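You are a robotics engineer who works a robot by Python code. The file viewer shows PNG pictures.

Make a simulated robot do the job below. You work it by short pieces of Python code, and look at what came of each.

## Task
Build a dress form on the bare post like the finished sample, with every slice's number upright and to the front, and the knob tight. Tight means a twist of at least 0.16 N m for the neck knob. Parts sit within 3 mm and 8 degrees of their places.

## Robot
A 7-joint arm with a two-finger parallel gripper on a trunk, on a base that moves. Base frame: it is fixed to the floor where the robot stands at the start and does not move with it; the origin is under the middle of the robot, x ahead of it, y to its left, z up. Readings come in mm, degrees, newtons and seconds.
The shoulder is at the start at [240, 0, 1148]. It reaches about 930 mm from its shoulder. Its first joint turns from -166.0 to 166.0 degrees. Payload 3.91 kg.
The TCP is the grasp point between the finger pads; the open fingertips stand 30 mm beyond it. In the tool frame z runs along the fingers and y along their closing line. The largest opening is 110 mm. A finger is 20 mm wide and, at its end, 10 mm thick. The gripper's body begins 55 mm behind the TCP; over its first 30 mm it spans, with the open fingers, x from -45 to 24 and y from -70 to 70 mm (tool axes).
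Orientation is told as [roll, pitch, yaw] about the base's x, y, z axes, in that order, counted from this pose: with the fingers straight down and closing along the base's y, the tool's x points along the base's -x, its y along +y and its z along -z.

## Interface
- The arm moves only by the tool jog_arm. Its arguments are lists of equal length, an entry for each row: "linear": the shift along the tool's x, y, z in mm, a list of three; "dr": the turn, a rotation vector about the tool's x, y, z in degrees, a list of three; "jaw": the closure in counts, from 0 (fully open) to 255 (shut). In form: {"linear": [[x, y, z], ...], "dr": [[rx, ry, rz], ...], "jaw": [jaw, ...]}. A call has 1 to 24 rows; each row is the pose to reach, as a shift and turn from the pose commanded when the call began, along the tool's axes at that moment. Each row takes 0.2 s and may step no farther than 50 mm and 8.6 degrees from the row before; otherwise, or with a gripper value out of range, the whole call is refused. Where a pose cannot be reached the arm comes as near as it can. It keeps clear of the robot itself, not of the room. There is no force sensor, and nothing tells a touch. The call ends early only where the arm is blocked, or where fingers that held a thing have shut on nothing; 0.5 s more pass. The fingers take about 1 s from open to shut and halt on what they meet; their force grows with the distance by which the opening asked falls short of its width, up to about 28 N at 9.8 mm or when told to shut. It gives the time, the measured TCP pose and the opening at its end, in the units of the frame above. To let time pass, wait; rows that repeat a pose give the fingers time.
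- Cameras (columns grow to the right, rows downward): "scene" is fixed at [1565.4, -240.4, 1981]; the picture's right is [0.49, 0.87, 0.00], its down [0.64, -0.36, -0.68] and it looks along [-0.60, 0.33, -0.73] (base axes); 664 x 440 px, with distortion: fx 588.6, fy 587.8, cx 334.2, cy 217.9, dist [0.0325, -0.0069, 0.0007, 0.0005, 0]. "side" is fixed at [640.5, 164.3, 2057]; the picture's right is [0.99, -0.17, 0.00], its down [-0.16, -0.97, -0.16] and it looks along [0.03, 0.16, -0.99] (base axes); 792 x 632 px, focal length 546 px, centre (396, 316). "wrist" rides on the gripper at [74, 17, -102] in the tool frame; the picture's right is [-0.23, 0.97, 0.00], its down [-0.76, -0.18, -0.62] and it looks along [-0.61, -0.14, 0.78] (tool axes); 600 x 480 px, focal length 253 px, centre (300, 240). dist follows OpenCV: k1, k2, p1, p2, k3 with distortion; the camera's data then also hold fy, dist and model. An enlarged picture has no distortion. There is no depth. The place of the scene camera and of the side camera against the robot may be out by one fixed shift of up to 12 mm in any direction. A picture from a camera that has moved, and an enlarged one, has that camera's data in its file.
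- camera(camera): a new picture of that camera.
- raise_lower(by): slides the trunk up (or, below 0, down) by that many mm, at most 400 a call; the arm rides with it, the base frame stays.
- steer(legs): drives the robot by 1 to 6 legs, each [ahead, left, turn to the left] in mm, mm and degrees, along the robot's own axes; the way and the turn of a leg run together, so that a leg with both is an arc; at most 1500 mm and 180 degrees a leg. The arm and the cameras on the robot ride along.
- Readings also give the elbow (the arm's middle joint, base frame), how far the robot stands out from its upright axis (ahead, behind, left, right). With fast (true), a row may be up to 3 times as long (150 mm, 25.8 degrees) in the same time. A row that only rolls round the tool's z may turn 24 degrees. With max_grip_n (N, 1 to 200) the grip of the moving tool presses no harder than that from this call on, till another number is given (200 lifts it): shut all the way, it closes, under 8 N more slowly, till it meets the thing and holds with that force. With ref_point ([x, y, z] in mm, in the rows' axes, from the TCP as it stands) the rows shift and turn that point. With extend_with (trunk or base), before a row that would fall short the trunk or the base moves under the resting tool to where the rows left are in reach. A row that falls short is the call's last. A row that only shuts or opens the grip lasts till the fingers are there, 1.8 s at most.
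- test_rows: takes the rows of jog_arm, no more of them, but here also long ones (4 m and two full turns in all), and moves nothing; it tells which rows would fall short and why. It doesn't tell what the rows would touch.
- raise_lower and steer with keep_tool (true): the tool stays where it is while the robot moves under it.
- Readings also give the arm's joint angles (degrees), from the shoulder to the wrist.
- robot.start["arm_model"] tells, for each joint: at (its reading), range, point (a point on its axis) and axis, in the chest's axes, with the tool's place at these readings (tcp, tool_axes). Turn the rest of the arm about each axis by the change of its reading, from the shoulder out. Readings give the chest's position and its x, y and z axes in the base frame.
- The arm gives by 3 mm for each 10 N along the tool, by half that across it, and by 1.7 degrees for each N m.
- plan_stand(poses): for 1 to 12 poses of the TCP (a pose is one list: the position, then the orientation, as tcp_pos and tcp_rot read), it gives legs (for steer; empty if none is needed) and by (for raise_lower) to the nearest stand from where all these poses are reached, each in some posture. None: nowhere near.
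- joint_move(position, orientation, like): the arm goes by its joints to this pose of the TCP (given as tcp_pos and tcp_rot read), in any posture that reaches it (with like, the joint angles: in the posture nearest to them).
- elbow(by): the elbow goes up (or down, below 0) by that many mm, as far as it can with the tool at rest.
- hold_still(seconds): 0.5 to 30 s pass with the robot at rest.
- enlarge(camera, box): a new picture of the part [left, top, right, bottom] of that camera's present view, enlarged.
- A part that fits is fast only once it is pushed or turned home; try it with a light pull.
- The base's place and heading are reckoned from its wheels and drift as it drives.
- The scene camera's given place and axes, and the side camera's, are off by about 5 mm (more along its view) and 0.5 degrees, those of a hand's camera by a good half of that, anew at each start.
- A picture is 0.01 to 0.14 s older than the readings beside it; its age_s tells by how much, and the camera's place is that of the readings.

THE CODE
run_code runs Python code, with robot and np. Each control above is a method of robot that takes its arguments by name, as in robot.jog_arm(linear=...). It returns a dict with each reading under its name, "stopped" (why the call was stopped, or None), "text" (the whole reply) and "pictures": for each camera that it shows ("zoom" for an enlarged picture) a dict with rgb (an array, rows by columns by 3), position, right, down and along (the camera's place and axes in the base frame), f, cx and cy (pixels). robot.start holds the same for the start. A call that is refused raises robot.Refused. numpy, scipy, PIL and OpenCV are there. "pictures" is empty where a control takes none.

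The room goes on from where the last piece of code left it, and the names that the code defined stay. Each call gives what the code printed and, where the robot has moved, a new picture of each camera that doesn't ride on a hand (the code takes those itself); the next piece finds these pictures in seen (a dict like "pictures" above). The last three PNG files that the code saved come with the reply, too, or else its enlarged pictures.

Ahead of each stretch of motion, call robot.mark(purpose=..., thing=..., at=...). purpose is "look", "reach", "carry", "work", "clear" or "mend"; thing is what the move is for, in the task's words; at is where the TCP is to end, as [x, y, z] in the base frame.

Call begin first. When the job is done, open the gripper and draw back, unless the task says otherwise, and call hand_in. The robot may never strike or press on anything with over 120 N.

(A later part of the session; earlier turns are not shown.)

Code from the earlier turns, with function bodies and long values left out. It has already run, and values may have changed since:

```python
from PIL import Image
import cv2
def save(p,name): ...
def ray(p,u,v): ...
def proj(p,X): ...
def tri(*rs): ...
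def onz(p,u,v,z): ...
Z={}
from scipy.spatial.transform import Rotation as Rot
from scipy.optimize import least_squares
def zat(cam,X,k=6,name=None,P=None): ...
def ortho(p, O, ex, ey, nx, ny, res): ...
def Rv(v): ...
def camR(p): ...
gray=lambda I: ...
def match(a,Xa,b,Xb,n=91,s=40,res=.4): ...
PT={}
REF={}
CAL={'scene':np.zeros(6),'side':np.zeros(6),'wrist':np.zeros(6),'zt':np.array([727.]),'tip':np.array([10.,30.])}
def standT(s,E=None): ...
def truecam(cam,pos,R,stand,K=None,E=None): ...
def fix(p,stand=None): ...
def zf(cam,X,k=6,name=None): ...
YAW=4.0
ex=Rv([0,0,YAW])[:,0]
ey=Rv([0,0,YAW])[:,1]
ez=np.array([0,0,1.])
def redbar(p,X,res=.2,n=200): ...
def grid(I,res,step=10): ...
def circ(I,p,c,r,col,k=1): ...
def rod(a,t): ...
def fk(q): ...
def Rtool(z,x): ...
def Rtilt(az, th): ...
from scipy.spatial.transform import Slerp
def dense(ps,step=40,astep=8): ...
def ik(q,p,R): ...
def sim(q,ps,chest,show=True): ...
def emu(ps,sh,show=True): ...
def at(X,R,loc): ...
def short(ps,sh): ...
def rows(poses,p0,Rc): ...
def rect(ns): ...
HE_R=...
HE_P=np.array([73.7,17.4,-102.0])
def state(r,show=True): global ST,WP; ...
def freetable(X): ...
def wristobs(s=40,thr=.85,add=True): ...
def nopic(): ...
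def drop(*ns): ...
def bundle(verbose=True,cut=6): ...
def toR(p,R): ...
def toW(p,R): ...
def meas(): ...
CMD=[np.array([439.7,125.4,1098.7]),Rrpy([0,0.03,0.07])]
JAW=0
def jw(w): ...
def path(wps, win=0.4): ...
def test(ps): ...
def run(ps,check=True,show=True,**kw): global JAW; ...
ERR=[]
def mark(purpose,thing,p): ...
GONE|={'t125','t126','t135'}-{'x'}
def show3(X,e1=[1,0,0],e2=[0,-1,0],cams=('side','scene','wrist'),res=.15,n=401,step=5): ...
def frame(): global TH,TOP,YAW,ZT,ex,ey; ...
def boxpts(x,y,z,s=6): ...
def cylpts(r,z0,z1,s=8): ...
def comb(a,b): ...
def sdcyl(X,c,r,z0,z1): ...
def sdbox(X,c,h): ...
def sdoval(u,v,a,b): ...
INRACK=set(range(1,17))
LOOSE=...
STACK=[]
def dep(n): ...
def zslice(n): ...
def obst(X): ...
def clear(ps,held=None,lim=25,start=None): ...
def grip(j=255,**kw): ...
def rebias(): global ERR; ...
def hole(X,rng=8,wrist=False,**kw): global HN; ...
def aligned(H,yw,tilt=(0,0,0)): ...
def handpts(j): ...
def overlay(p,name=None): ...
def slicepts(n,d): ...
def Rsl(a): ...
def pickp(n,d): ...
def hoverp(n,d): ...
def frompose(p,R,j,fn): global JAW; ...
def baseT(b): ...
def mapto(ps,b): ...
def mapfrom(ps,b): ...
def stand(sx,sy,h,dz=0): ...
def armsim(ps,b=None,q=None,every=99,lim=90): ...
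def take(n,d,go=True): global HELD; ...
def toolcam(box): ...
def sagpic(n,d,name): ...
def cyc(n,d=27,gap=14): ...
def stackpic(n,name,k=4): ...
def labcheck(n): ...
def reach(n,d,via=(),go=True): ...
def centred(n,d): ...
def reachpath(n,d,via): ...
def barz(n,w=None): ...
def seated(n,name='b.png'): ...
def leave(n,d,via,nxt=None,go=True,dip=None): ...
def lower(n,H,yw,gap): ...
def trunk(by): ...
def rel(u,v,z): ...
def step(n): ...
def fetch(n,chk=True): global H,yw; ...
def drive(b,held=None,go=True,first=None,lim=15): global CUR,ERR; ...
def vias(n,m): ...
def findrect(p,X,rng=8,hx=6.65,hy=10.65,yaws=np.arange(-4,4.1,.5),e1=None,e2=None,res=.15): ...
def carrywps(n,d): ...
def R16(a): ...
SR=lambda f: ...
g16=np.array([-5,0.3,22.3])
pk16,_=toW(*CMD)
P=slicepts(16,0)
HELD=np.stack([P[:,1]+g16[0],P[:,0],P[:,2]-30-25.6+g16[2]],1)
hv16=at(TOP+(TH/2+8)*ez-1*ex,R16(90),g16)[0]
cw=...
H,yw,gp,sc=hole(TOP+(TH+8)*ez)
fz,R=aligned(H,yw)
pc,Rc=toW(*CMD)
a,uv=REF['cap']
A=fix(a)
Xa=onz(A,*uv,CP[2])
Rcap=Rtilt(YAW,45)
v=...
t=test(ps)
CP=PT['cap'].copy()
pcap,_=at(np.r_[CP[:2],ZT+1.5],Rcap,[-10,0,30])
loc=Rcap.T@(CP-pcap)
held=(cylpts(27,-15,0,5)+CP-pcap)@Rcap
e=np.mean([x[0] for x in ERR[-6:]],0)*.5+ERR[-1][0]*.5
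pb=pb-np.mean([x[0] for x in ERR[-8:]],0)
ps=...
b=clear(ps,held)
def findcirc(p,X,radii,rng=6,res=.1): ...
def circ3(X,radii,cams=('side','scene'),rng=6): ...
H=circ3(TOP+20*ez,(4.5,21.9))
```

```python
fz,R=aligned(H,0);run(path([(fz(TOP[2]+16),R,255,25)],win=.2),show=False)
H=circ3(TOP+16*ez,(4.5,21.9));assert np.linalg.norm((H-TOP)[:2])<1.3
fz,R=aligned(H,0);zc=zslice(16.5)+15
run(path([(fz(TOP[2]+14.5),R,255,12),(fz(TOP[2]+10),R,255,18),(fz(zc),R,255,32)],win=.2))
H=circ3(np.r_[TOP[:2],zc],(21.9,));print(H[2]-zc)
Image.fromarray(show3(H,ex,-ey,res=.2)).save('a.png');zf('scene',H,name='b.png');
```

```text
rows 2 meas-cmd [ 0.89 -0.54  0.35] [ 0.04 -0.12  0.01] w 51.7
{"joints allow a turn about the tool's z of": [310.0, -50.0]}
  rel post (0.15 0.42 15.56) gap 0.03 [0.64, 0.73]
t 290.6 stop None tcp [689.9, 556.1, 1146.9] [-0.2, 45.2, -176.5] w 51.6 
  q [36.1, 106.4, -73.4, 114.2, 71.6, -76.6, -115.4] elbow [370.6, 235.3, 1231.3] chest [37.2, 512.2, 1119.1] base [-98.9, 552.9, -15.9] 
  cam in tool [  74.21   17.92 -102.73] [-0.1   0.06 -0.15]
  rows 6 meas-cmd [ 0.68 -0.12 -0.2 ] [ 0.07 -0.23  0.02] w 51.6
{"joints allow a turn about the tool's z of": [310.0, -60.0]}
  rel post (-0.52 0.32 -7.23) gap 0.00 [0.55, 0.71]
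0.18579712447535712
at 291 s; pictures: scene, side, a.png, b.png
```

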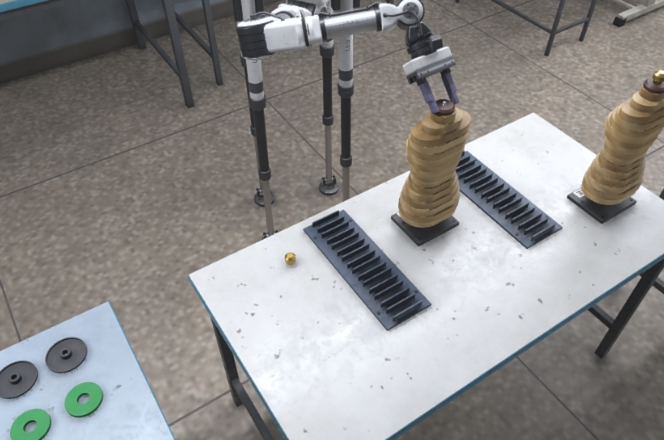

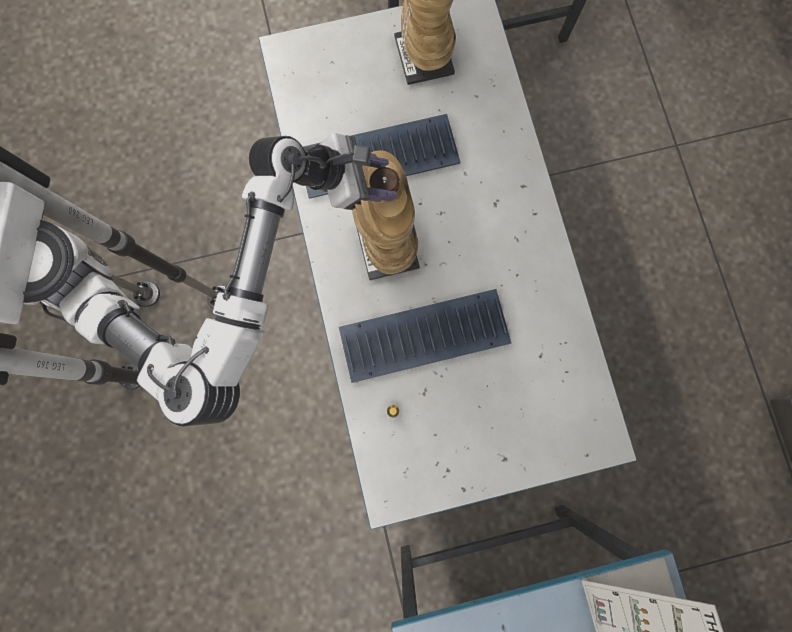

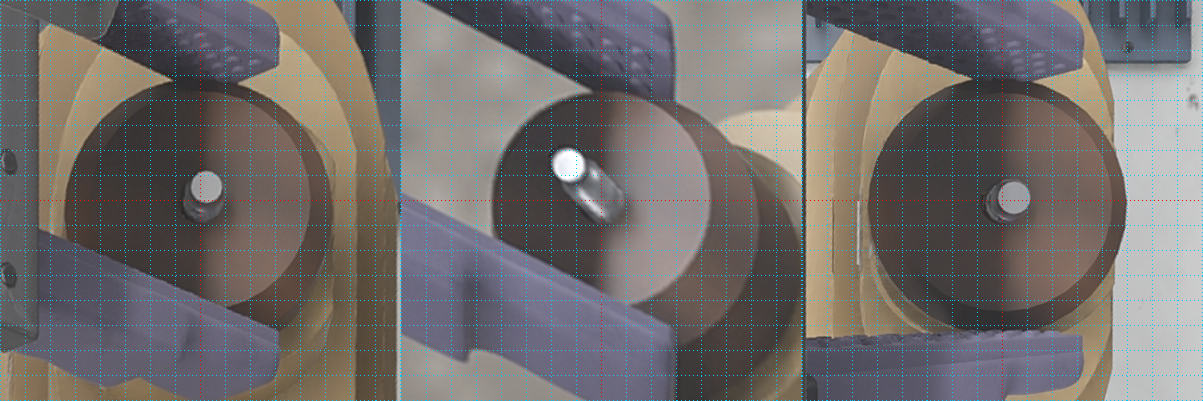

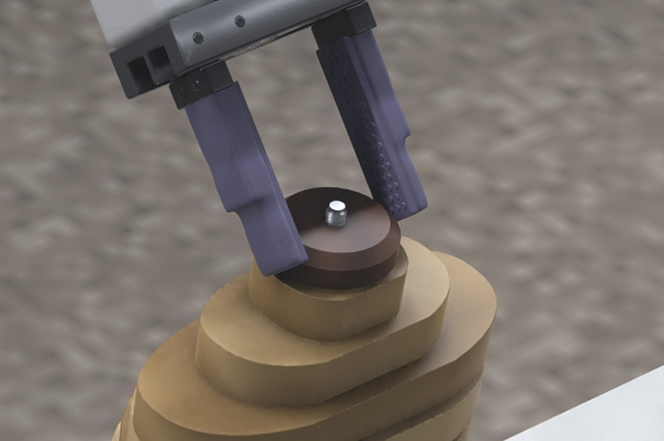

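```python
STACK.append('cap');ZC=H[2];pc,Rc=toW(*CMD)
KN=circ3(PT['knob'],(8,));print(KN-PT['knob'],KN[2]-ZT);LOOSE['knob']=(KN,15,30)
def Rk(psi): return Rtool(-ez,Rv([0,0,psi])[:,0])
Rk0=Rk(-14);pkn=np.r_[KN[:2],ZT+39];sl=Slerp([0,1],Rot.from_matrix([Rc,Rk0]));SR=lambda f:sl(f).as_matrix()
v=[(pc+30*ez-12*ex,Rc,jw(68),110),(rel(-35,-105,1168),SR(.25),jw(62),220),(rel(-55,-230,1020),SR(.6),jw(54),235),(pkn+65*ez+15*ey,Rk0,jw(48),235),(pkn+30*ez,Rk0,jw(48),150)]
ps=frompose(pc,Rc,jw(68),lambda:path(v));b=clear(ps,start=(pc,Rc,jw(68)));q=armsim(ps);print(q)
for psi in (15,25):
    s=[(pkn,Rk0),(pkn+50*ez,Rk0),(TOP+75*ez-90*ey,Rk(psi)),(TOP+57*ez,Rk(psi)),(TOP+32*ez,Rk(psi))]
    print(psi,armsim(dense(s),q=q),test([x[:2]+(0,) for x in v+s]))
X=np.r_[KN[:2],ZT+15];w=zf('scene',X);h=np.cross(ez,w['position']-X);h/=np.linalg.norm(h)
Image.fromarray(grid(ortho(w,X,h,-ez,501,701,.1),.1,5)).save('a.png')
```

```text
rel post (-83.83 -398.48 -389.22) gap 0.02 [0.97, 0.63]
[ 0.02 -0.08 -0.11] 30.081109126195543
  clear: fing-cap 6@1, fing-k16 8@0, fing-stud 11@3, fing-knob 13@16
  arm {} d 452..624 qmin [  37.   81.  -97.   72.   73.  -84. -162.] qmax [  57.  108.  -68.  114.   87.  -77. -116.] maxstep 6.0
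[  53.72   80.75  -96.9    71.96   83.23  -80.65 -162.19]
  arm {} d 580..650 qmin [  14.   80.  -97.   63.   83. -113. -162.] qmax [  54.  114.  -76.   85.  107.  -80. -151.] maxstep 6.0
15 [  15.13  111.06  -77.64   70.1   106.49 -108.07 -150.61] every row is in reach
  arm {} d 580..650 qmin [  13.   80.  -97.   63.   83. -114. -172.] qmax [  54.  113.  -74.   85.  105.  -80. -160.] maxstep 6.0
25 [  14.81  109.79  -75.89   70.1   104.76 -109.32 -160.24] every row is in reach
at 291 s; pictures: scene, side, a.png
```

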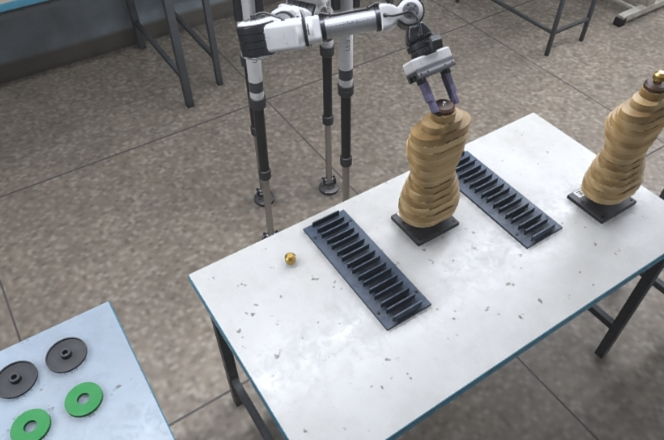

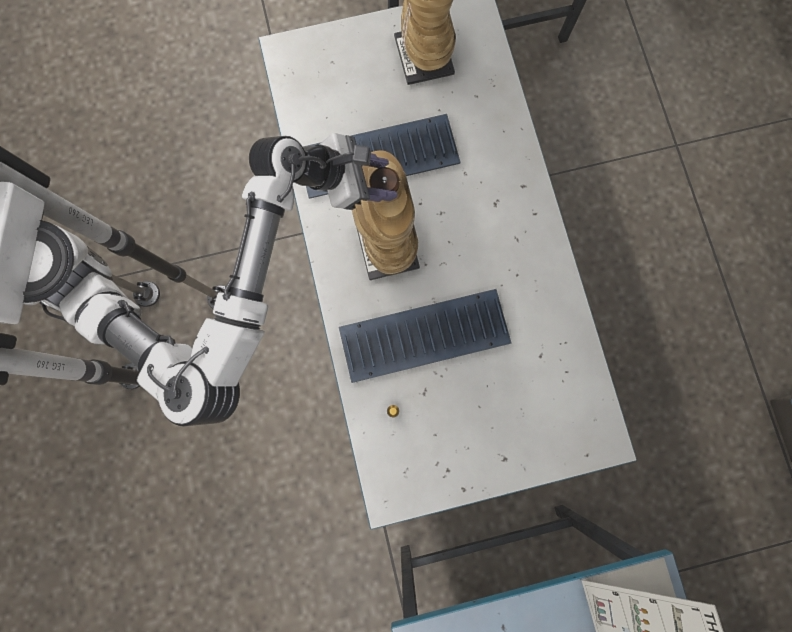

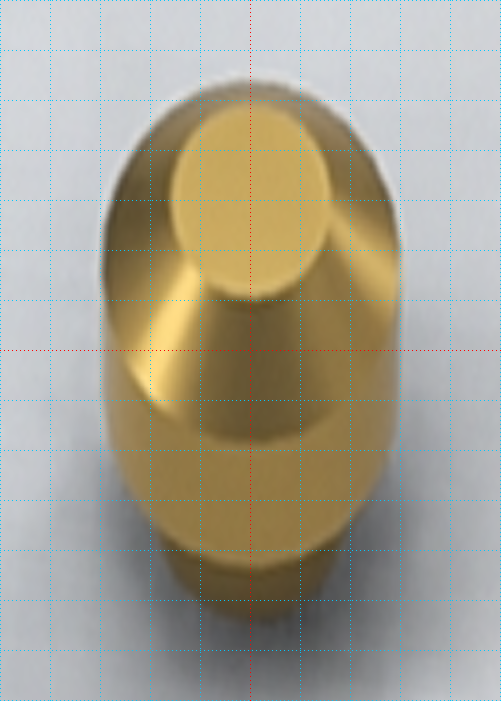

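```python
mark('clear','neck cap',v[0][0]);grip(jw(68));run(path(v[:1],win=.2),show=False)
Hc=circ3(np.r_[TOP[:2],ZC],(21.9,));ZC=Hc[2]
ps=path(v[1:]);b=clear(ps);assert min(x[0] for x in b.values())>5
mark('reach','neck knob',pkn);run(ps)
w=zf('wrist',KN,k=3);Y,m=findcirc(w,KN,(8,));print('wrist sees knob at',Y-KN,m)
Image.fromarray(show3(KN,ex,-ey,res=.15)).save('a.png')
pm,Rm=toW(*meas());pc,Rc=toW(*CMD);dxy=(Y-pm)*[1,1,0];print(dxy,pm-pc);assert np.linalg.norm(dxy)<4
tgt=pc+dxy+[0,0,ZT+39-pm[2]]
run(path([(tgt,Rc,jw(44),70)]),show=False)
def knobtool(name=None,z=9.):
    # knob top centre in the tool frame, from its flat top (r 8) at assumed depth z
    w=toolcam([240,175,360,271]);res=.08;n=551;I=ortho(w,[0,0,z],[0,1,0],[-1,0,0],n,n,res)
    g=cv2.GaussianBlur(np.log(gray(I)+8),(0,0),2);Gy,Gx=np.gradient(g);G=np.sqrt(np.hypot(Gx,Gy)/res+.02).astype(np.float32);best=[]
    gx,gy=np.meshgrid(*[(np.arange(241)-120)*res]*2);r=np.hypot(gx,gy)
    for q in np.arange(7.6,8.45,.04):
        k=np.exp(-(r-q)**2/(2*.12**2));_,mx,_,(j,i)=cv2.minMaxLoc(cv2.matchTemplate(G[95:-95,95:-95],(k/k.sum()).astype(np.float32),cv2.TM_CCORR));best.append((mx,q,-(i-60)*res,(j-60)*res))
    if name: Image.fromarray(grid(I,res,5)).save(name)
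    mx,q,x,y=max(best);print('  knob in tool x %.2f y %.2f (r %.2f, score %.2f)'%(x,y,q,mx));return np.array([x,y,z])
kt=knobtool('b.png');save(WP,'c.png')
```

```text
rows 1 meas-cmd [ 0.65  0.13 -0.22] [ 0.03 -0.15  0.03] w 68.5
{"joints allow a turn about the tool's z of": [310.0, -60.0]}
  rows 3 meas-cmd [ 0.41 -0.6   0.62] [-0.01 -0.13 -0.01] w 68.5
{"joints allow a turn about the tool's z of": [310.0, -50.0]}
  rel post (-0.26 0.37 -7.60) gap 0.01 [0.51, 0.62]
  clear: fing-cap 10@2, fing-stud 12@1, fing-knob 13@15, fing-k16 24@2
t 296.3 stop None tcp [646.8, 154.0, 788.6] [-0.2, -0.1, 165.7] w 49.8 
  q [53.6, 79.8, -95.9, 72.3, 82.2, -81.3, -161.9] elbow [290.1, 164.4, 1053.7] chest [37.1, 512.3, 1119.1] base [-98.9, 552.9, -15.9] 
  cam in tool [  72.97   16.59 -103.59] [-0.05  0.05 -0.11]
  rows 16 meas-cmd [ 2.29  1.24 -0.02] [0.19 0.03 0.12] w 49.8
{"joints allow a turn about the tool's z of": [340.0, -10.0]}
wrist sees knob at [-0.53  0.36  0.  ] 1.0051602125167847
[-2.8  -0.89 -0.  ] [ 2.28  1.25 -0.02]
  rows 5 meas-cmd [ 1.36  0.58 -0.45] [0.14 0.05 0.19] w 43.7
{"joints allow a turn about the tool's z of": [340.0, -10.0]}
  knob in tool x 1.28 y -0.48 (r 7.96, score 0.89)
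at 298 s; pictures: scene, side, a.png, b.png, c.png
```

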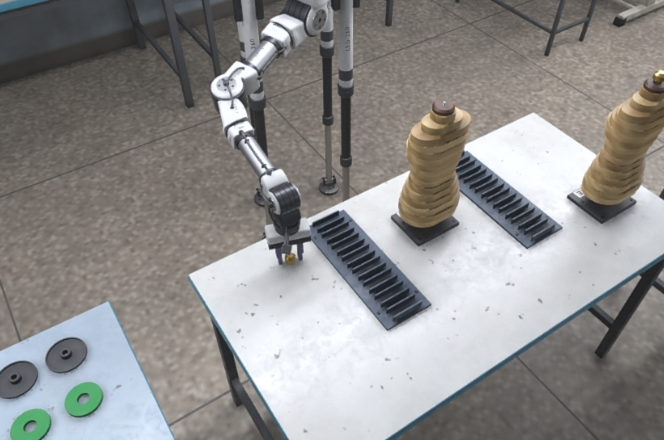

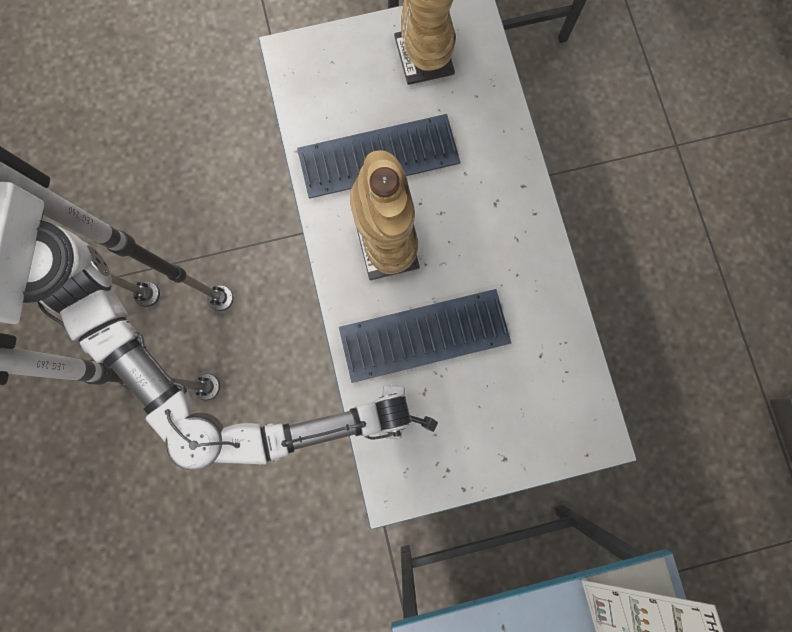

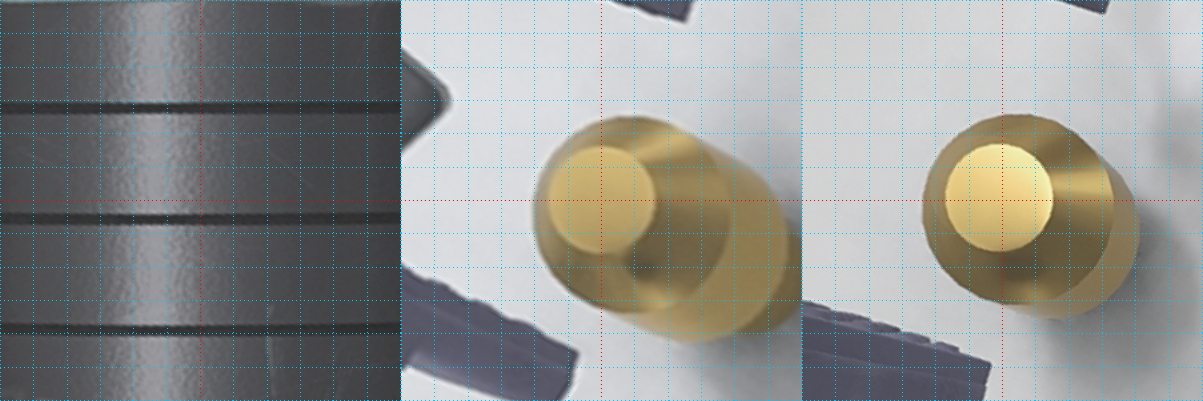

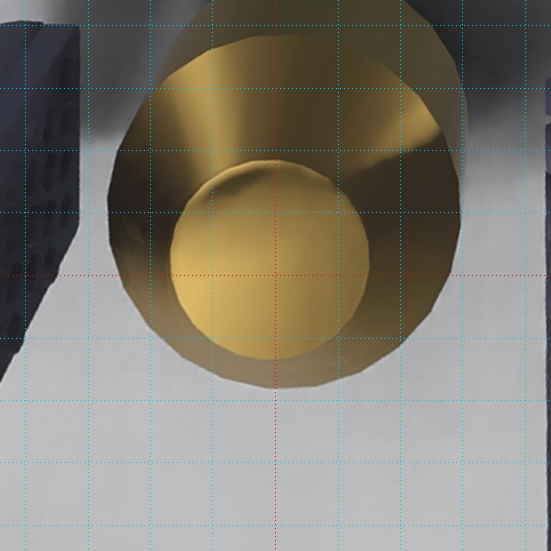

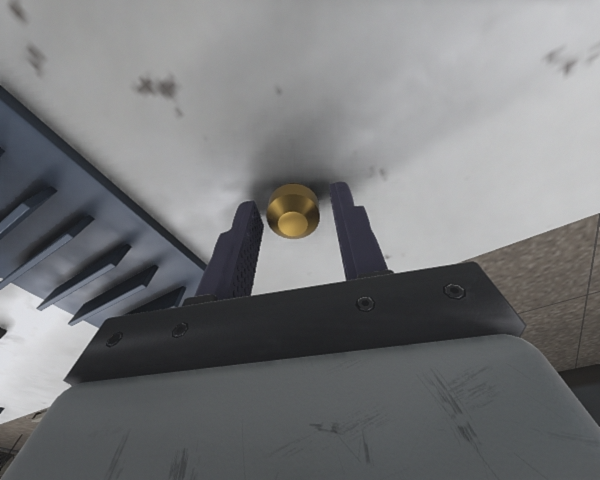

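```python
pc,Rc=toW(*CMD);p1=pc+Rc@(kt*[.9,.9,0])
run([(p1,Rc,jw(38)),(p1,Rc,255)],check=False,show=False,max_grip_n=15);assert 27<ST['gripper_width']<31
kt=knobtool();LOOSE.pop('knob');held=cylpts(15,9,39,5)
PSI=26;Rk1=Rk(PSI);hv=TOP+(39+6)*ez-np.array([.7,-.3,0])
ps=path([(p1+40*ez,Rc,255,110),(rel(-45,-215,1060),Rk(4),255,235),(hv-60*ey-12*ex+14*ez,Rk(19),255,235),(hv-10*ey+8*ez,Rk1,255,170),(hv,Rk1,255,60)])
b=clear(ps,held);armsim(ps);assert min(x[0] for k,x in b.items() if k[1]!='table')>5
mark('carry','neck knob',TOP+37*ez);run(ps)
kt=knobtool('a.png');save(WP,'b.png');Z['a']=zf('scene',TOP+25*ez);overlay(Z['a'],'c.png');
pm,Rm=toW(*meas());print((pm+Rm@kt-TOP)@np.stack([ex,ey,ez],1))
```

```text
rows 2 meas-cmd [ 1.59  1.31 -0.56] [ 0.23 -0.02  0.21] w 29.4
{"joints allow a turn about the tool's z of": [340.0, -10.0]}
  knob in tool x -0.40 y -0.24 (r 7.96, score 0.88)
  clear: held-table 6@0, held-stud 11@16, held-cap 13@17, fing-table 15@0, fing-stud 18@17, fing-cap 22@17
  arm {} d 573..636 qmin [  14.   79.  -98.   68.   82. -111. -163.] qmax [  54.  112.  -75.   87.  107.  -79. -155.] maxstep 5.0
t 303.1 stop None tcp [703.5, 556.3, 1185.7] [-0.2, -0.1, -154.2] w 29.4 
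  q [13.8, 111.4, -76.4, 68.1, 106.1, -109.9, -162.0] elbow [442.1, 347.2, 1257.8] chest [37.2, 512.2, 1119.0] base [-98.9, 552.9, -15.9] 
  cam in tool [  73.79   15.97 -101.49] [-0.03  0.04 -0.17]
  rows 18 meas-cmd [1.33 0.43 0.73] [0.13 0.15 0.25] w 29.4
{"joints allow a turn about the tool's z of": [340.0, -10.0]}
  knob in tool x -0.40 y -0.24 (r 8.00, score 1.33)
[10. 15. 30.] (np.float64(339.0), np.float64(264.9)) [ 10. -15.  30.] (np.float64(373.3), np.float64(227.9)) [-10.  15.  30.] (np.float64(293.9), np.float64(247.9)) [-10. -15.  30.] (np.float64(328.5), np.float64(211.4)) [ 23. -46. -64.] (np.float64(479.1), np.float64(-8.1)) [ 23. -25. -64.] (np.float64(454.6), np.float64(17.0)) [ 23.  25. -64.] (np.float64(394.3), np.float64(79.8)) [ 23.  46. -64.] (np.float64(367.9), np.float64(106.1)) 
[ 0.19  0.78 36.73]
at 303 s; pictures: scene, side, a.png, b.png, c.png
```

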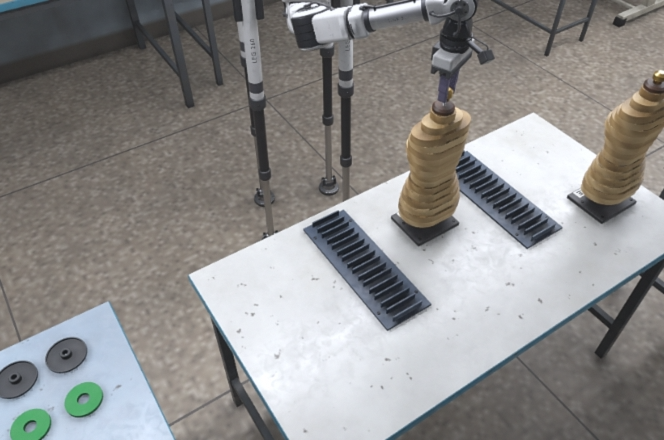

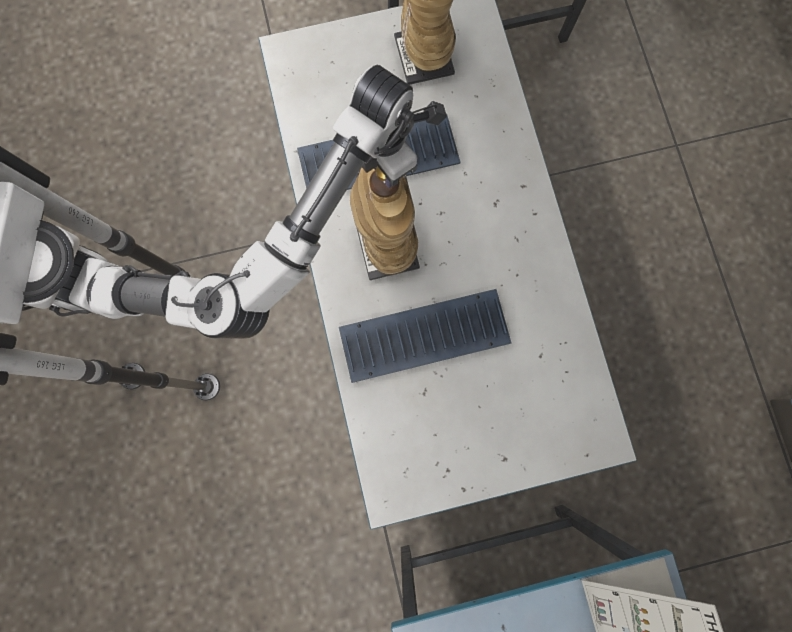

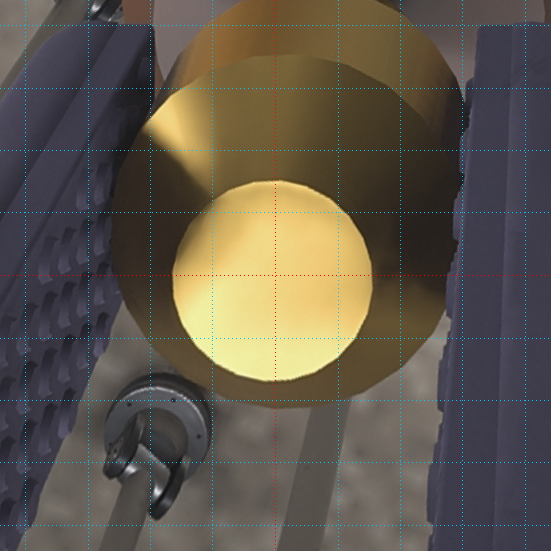

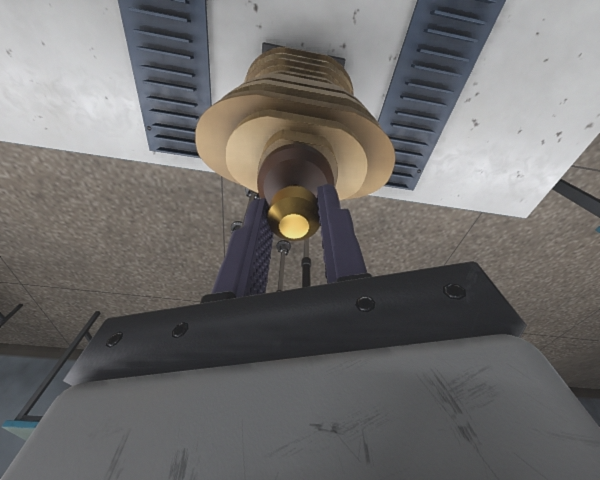

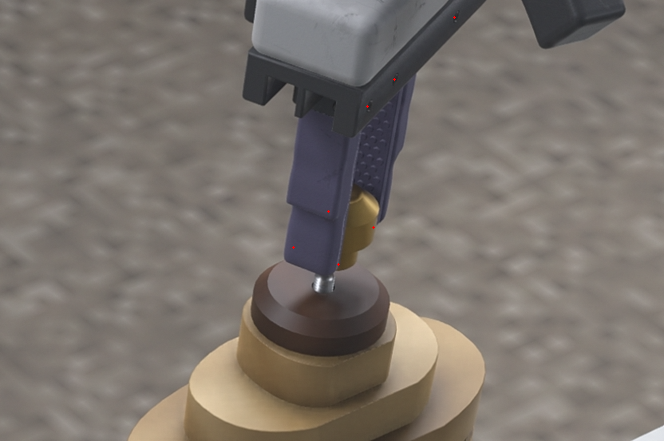

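```python
def handfix(show=False):
    # true-minus-read shift of the hand, from the cap's rim (wrist) and the hand's screws (fixed cameras)
    pm,Rm=toW(*meas());A=[];b=[];ims=[]
    w=zf('wrist',Hc,k=2.5);Y,m=findcirc(w,Hc,(21.9,),rng=3.5);d=ray(w,*proj(w,Y))[1];Mx=np.eye(3)-np.outer(d,d);A.append(Mx/.15);b.append(Mx@(Hc-Y)/.15);print('  cap by wrist',Hc-Y,round(m,2))
    for c in ('scene','side'):
        p=zf(c,pm-62*Rm[:,2])
        if (p['position']-pm)@Rm[:,0]/np.linalg.norm(p['position']-pm)<.2: continue
        T_=[]
        for i in range(4):
            X=pm+Rm@PT['g%d'%i];T_.append(gray(ortho(p,X,Rm[:,1],Rm[:,2],121,101,.15)))
        ims.append(np.hstack([grid(np.repeat(np.clip(t*2,0,255).astype(np.uint8)[...,None],3,2),.15,5) for t in T_]))
    if ims: Image.fromarray(cv2.resize(np.vstack(ims),None,fx=2,fy=2)).save('a.png')
    return Hc-Y
dw=handfix()
pm,Rm=toW(*meas());K=pm+Rm@kt;out=[]
for c in ('side','scene'):
    p=zf(c,K-15*ez,k=16);I=np.clip((p['rgb']/255.)**.7*255,0,255).astype(np.uint8)
    for dz,r in ((0,8),(-6,14.9),(-18,14.9),(-30,9)): circ(I,p,K+dz*ez,r,(255,0,0))
    circ(I,p,Hc,21.9,(0,255,0));circ(I,p,TOP,3.1,(0,255,255));out.append(I)
Image.fromarray(out[0]).save('b.png');Image.fromarray(out[1]).save('c.png')
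```

```text
cap by wrist [ 0.83 -0.44  0.  ] 0.46
at 303 s; pictures: a.png, b.png, c.png
```

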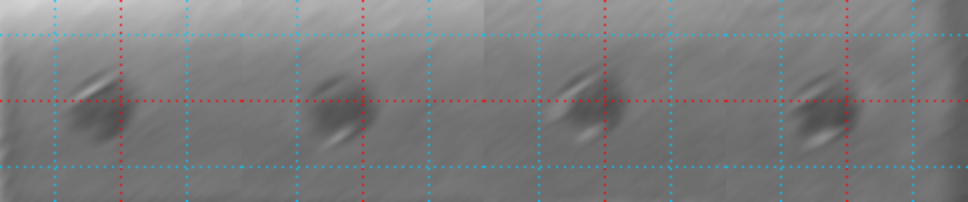

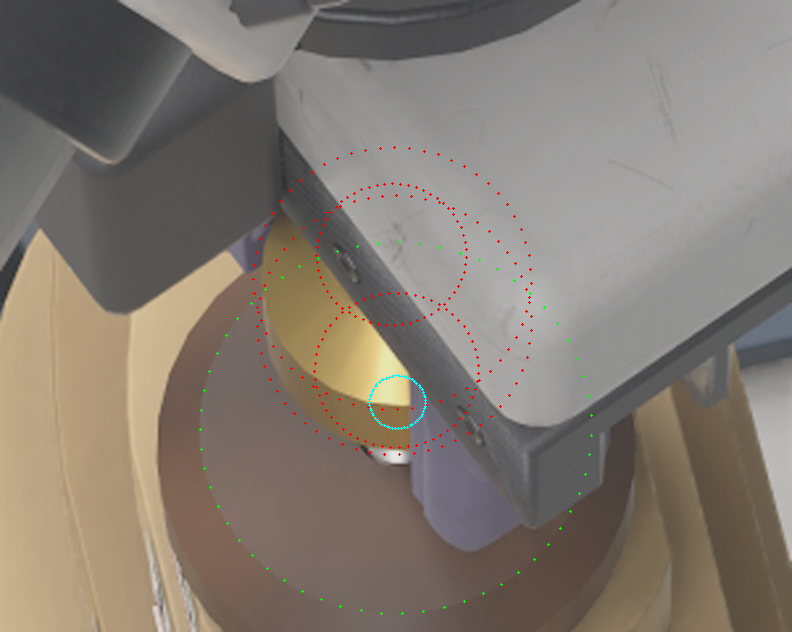

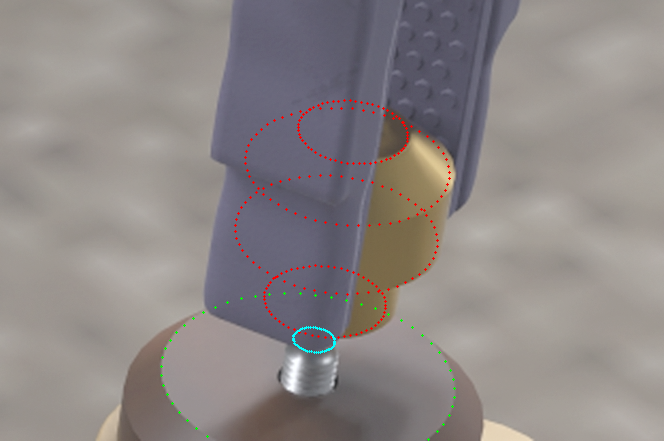

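```python
Kt=K+[.85,-.1,0];pc,Rc=toW(*CMD)
AX=pc+(TOP-Kt)*[1,1,0];AX[2]=pc[2]-(Kt[2]-30-TOP[2])   # commanded TCP with the knob's underside level with the stud's top
run(path([(AX+1.5*ez,Rc,255,20),(AX-4*ez,Rc,255,10)],win=.2))
def knobpic(name='c.png',zs=None):
    p=zf('scene',TOP+10*ez,k=14);X=TOP+10*ez;h=np.cross(ez,p['position']-X);h/=np.linalg.norm(h)
    I=np.clip((ortho(p,X,h,-ez,601,701,.1)/255.)**.7*255,0,255).astype(np.uint8);Image.fromarray(grid(I,.1,5)).save(name);return I
kt=knobtool();pm,Rm=toW(*meas());print('knob top rel stud',(pm+Rm@kt-TOP)@np.stack([ex,ey,ez],1));handfix();KP=[knobpic()]
```

```text
t 304.4 stop None tcp [702.9, 556.3, 1176.9] [-0.2, 0.1, -154.2] w 29.4 
  q [14.7, 110.5, -76.1, 69.8, 105.7, -109.2, -161.4] elbow [439.2, 342.8, 1254.4] chest [37.2, 512.5, 1119.1] base [-98.9, 552.9, -15.8] 
  cam in tool [  72.79   17.86 -102.04] [ 0.    0.02 -0.32]
  rows 6 meas-cmd [1.68 0.   2.95] [ 0.23 -0.01  0.33] w 29.4
{"joints allow a turn about the tool's z of": [330.0, -10.0]}
  knob in tool x -0.24 y -0.16 (r 7.96, score 1.32)
knob top rel stud [-0.32 -0.29 28.21]
  cap by wrist [-2.36 -3.57  0.  ] 0.42
at 304 s; pictures: scene, side, a.png, c.png
```

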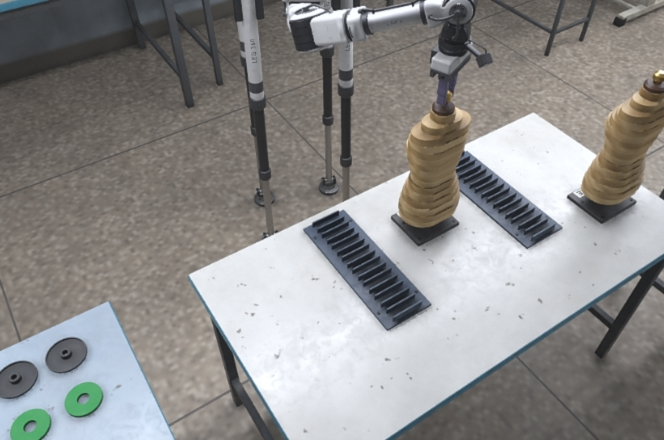

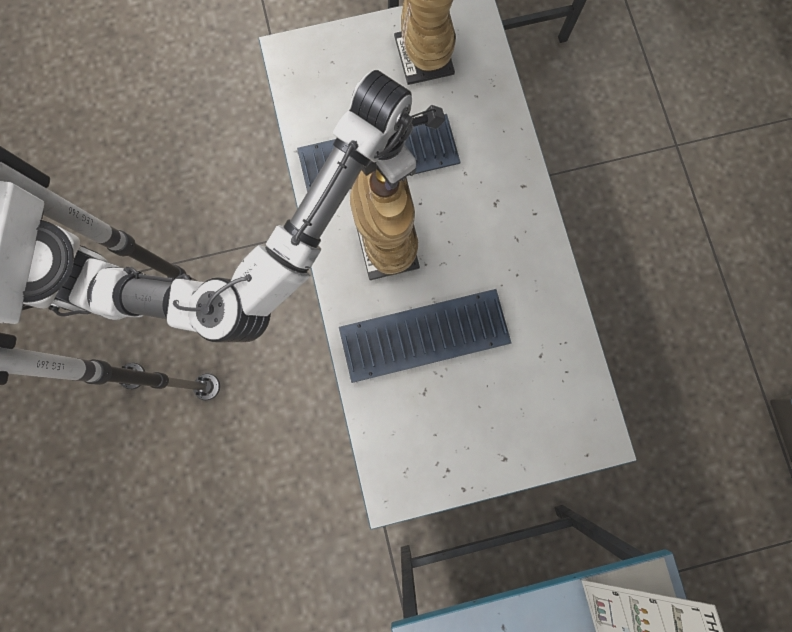

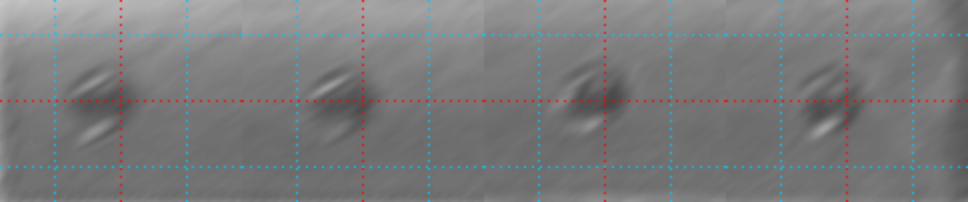

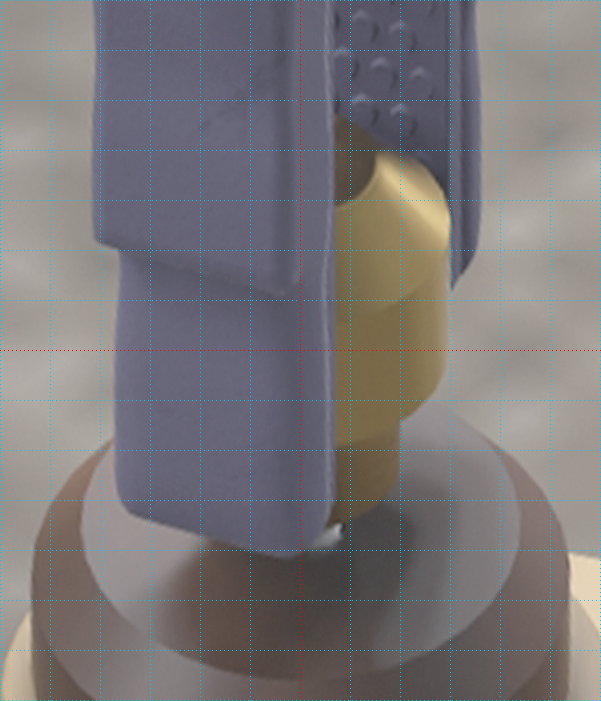

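```python
def pnp():
    W=fix(WP);rs={}
    for n,(a,uv) in REF.items():
        if n[0]!='t' or n in GONE: continue
        X=PT[n];d=X-W['position']
        if d@W['along']<50 or -d[2]/np.linalg.norm(d)<.4: continue
        u,v=proj(W,X)
        if not(8<u<592 and 8<v<330-u*.12): continue
        w=fix(zat('wrist',X,k=6,P=W));A=fix(a);mx,Xw=match(A,onz(A,*uv,X[2]),w,X,n=61,s=20)
        if mx>.9: rs[n]=ray(w,*proj(w,Xw))[1]
    pm,Rm=toW(*meas());X=np.array([PT[n] for n in rs]);D=np.array(list(rs.values()))
    if len(rs)<3: print('  few marks',len(rs));return None
    def f(x):
        d=X-W['position']-x[:3];d/=np.linalg.norm(d,axis=1)[:,None];return np.r_[((D@Rv(x[3:]).T-d)/2e-4).ravel(),x[:3]/1.,x[3:]/.15]
    s=least_squares(f,np.zeros(6),loss='soft_l1');Rc_=Rv(s.x[3:])@camR(W);c=CAL['wrist'];Rt=Rc_@(HE_R@Rv(c[3:])).T;pt=W['position']+s.x[:3]-Rt@(HE_P+HE_R@c[:3])
    pc,Rc=toW(*CMD);e=Rot.from_matrix(Rt@Rc.T).as_rotvec(degrees=True)
    print('  pnp %d marks: true-cmd'%len(rs),pt-pc,e,'sd yaw %.3f'%np.sqrt(np.linalg.inv(s.jac.T@s.jac)[5,5]));return pt,Rt,e
def turn(deg,dz=0,j=None,step=22,dxy=(0,0)):
    pc,Rc=toW(*CMD);n=int(np.ceil(abs(deg)/step))+1;w=np.ones(n);w[0]=w[-1]=.5;f=np.cumsum(w)/w.sum()
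    return run([(pc+np.r_[dxy,dz]*k,Rc@Rv([0,0,deg*k]),JAW if j is None else j) for k in f],show=False)
def knobstate():
    global kt
    print('  q7',ST['joint angles'][6]);kt=knobtool();r=pnp()
    pt,Rt=r[:2] if r else toW(*meas());c=CAL['wrist'];o=pt+Rt@(HE_P+HE_R@c[:3]);d=pt+Rt@kt-o;d/=np.linalg.norm(d)
    X,e=tri((o,d),(TOP,ez));print('  knob top above stud %.2f (miss %.2f); home is %.2f'%(X[2]-TOP[2],2*e[0],ZC+30-TOP[2]));return r
knobstate()
mark('work','neck knob',AX-7*ez)
turn(328);print(ST['joint angles'])
knobstate();KP.append(knobpic());save(WP,'b.png');nopic()
```

```text
q7 -161.4
  knob in tool x -0.24 y -0.16 (r 7.96, score 1.32)
  pnp 10 marks: true-cmd [1.98 0.38 3.75] [ 0.25 -0.06  0.34] sd yaw 0.008
  knob top above stud 28.98 (miss 0.05); home is 22.40
  rows 16 meas-cmd [1.68 0.54 1.35] [ 0.39 -0.34  0.32] w 29.4
{"joints allow a turn about the tool's z of": [10.0, -340.0]}
[16.3, 119.4, -88.3, 70.4, 117.6, -100.4, 163.4]
  q7 163.4
  knob in tool x -0.40 y -0.16 (r 8.04, score 1.34)
  pnp 20 marks: true-cmd [1.96 0.58 2.07] [ 0.36 -0.36  0.4 ] sd yaw 0.012
  knob top above stud 27.37 (miss 0.00); home is 22.40
at 308 s; pictures: scene, side, c.png, b.png, a.png
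```

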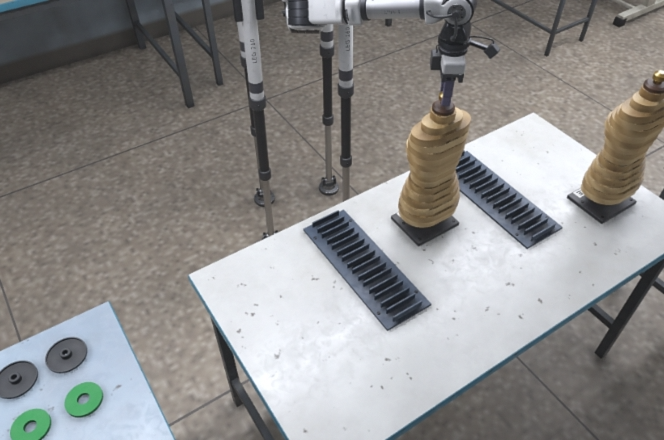

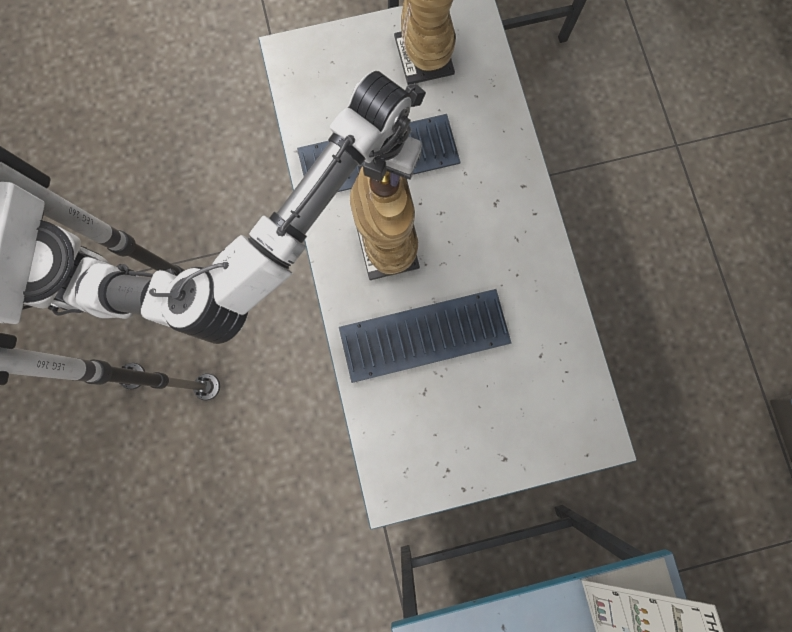

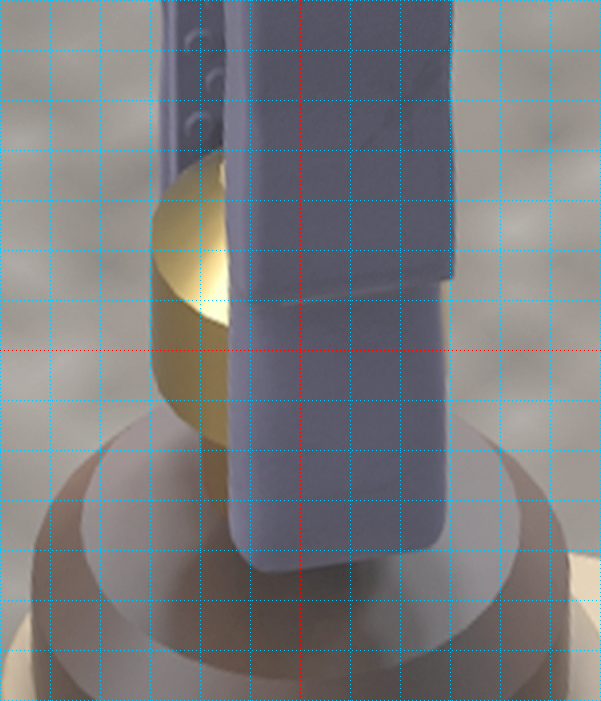

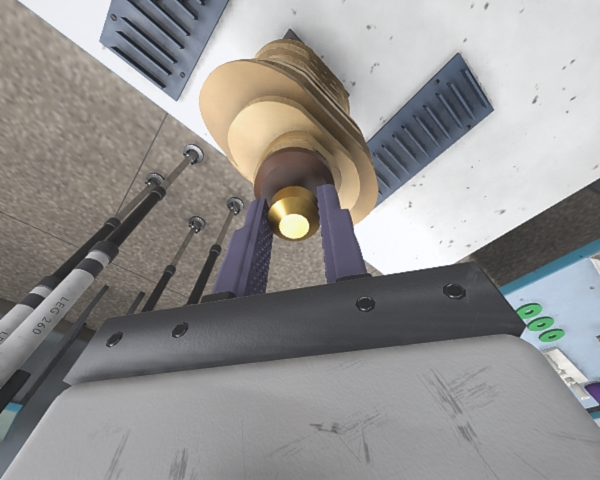

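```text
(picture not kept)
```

```python
def stroke(dz=-1.3,deg=328):
    grip(jw(40));r0=knobstate()
    turn(-328);r1=knobstate()
    grip();assert 27<ST['gripper_width']<31
    turn(deg,dz);r2=knobstate();print(ST['joint angles'])
stroke();KP.append(knobpic());Image.fromarray(np.hstack(KP[-2:])).save('a.png')
```

```text
rows 1 meas-cmd [0.41 0.62 0.78] [-0.07 -0.08  0.22] w 40.3
{"joints allow a turn about the tool's z of": [10.0, -340.0]}
  q7 163.5
  knob in tool x -0.08 y 0.64 (r 8.08, score 1.32)
  pnp 20 marks: true-cmd [0.78 0.35 1.09] [-0.06 -0.09  0.29] sd yaw 0.012
  knob top above stud 27.20 (miss 0.06); home is 22.40
  rows 16 meas-cmd [1.08 0.01 0.91] [-0.01  0.11  0.38] w 40.3
{"joints allow a turn about the tool's z of": [330.0, -10.0]}
  q7 -160.2
  knob in tool x -0.56 y -0.08 (r 8.08, score 1.30)
  pnp 10 marks: true-cmd [1.58 0.48 1.26] [-0.    0.05  0.3 ] sd yaw 0.009
  knob top above stud 27.46 (miss 0.03); home is 22.40
  rows 1 meas-cmd [ 1.02 -0.53  0.17] [0.01 0.13 0.08] w 29.4
{"joints allow a turn about the tool's z of": [330.0, -10.0]}
  rows 16 meas-cmd [ 1.27 -0.44  0.77] [ 0.17 -0.4  -0.04] w 29.4
{"joints allow a turn about the tool's z of": [10.0, -340.0]}
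  q7 163.8
  knob in tool x 0.08 y -0.24 (r 8.08, score 1.33)
  pnp 20 marks: true-cmd [ 1.48 -0.11  1.15] [ 0.14 -0.42  0.03] sd yaw 0.012
  knob top above stud 25.71 (miss 0.00); home is 22.40
[16.6, 119.6, -88.9, 71.0, 117.8, -99.8, 163.8]
at 317 s; pictures: scene, side, c.png, a.png
```

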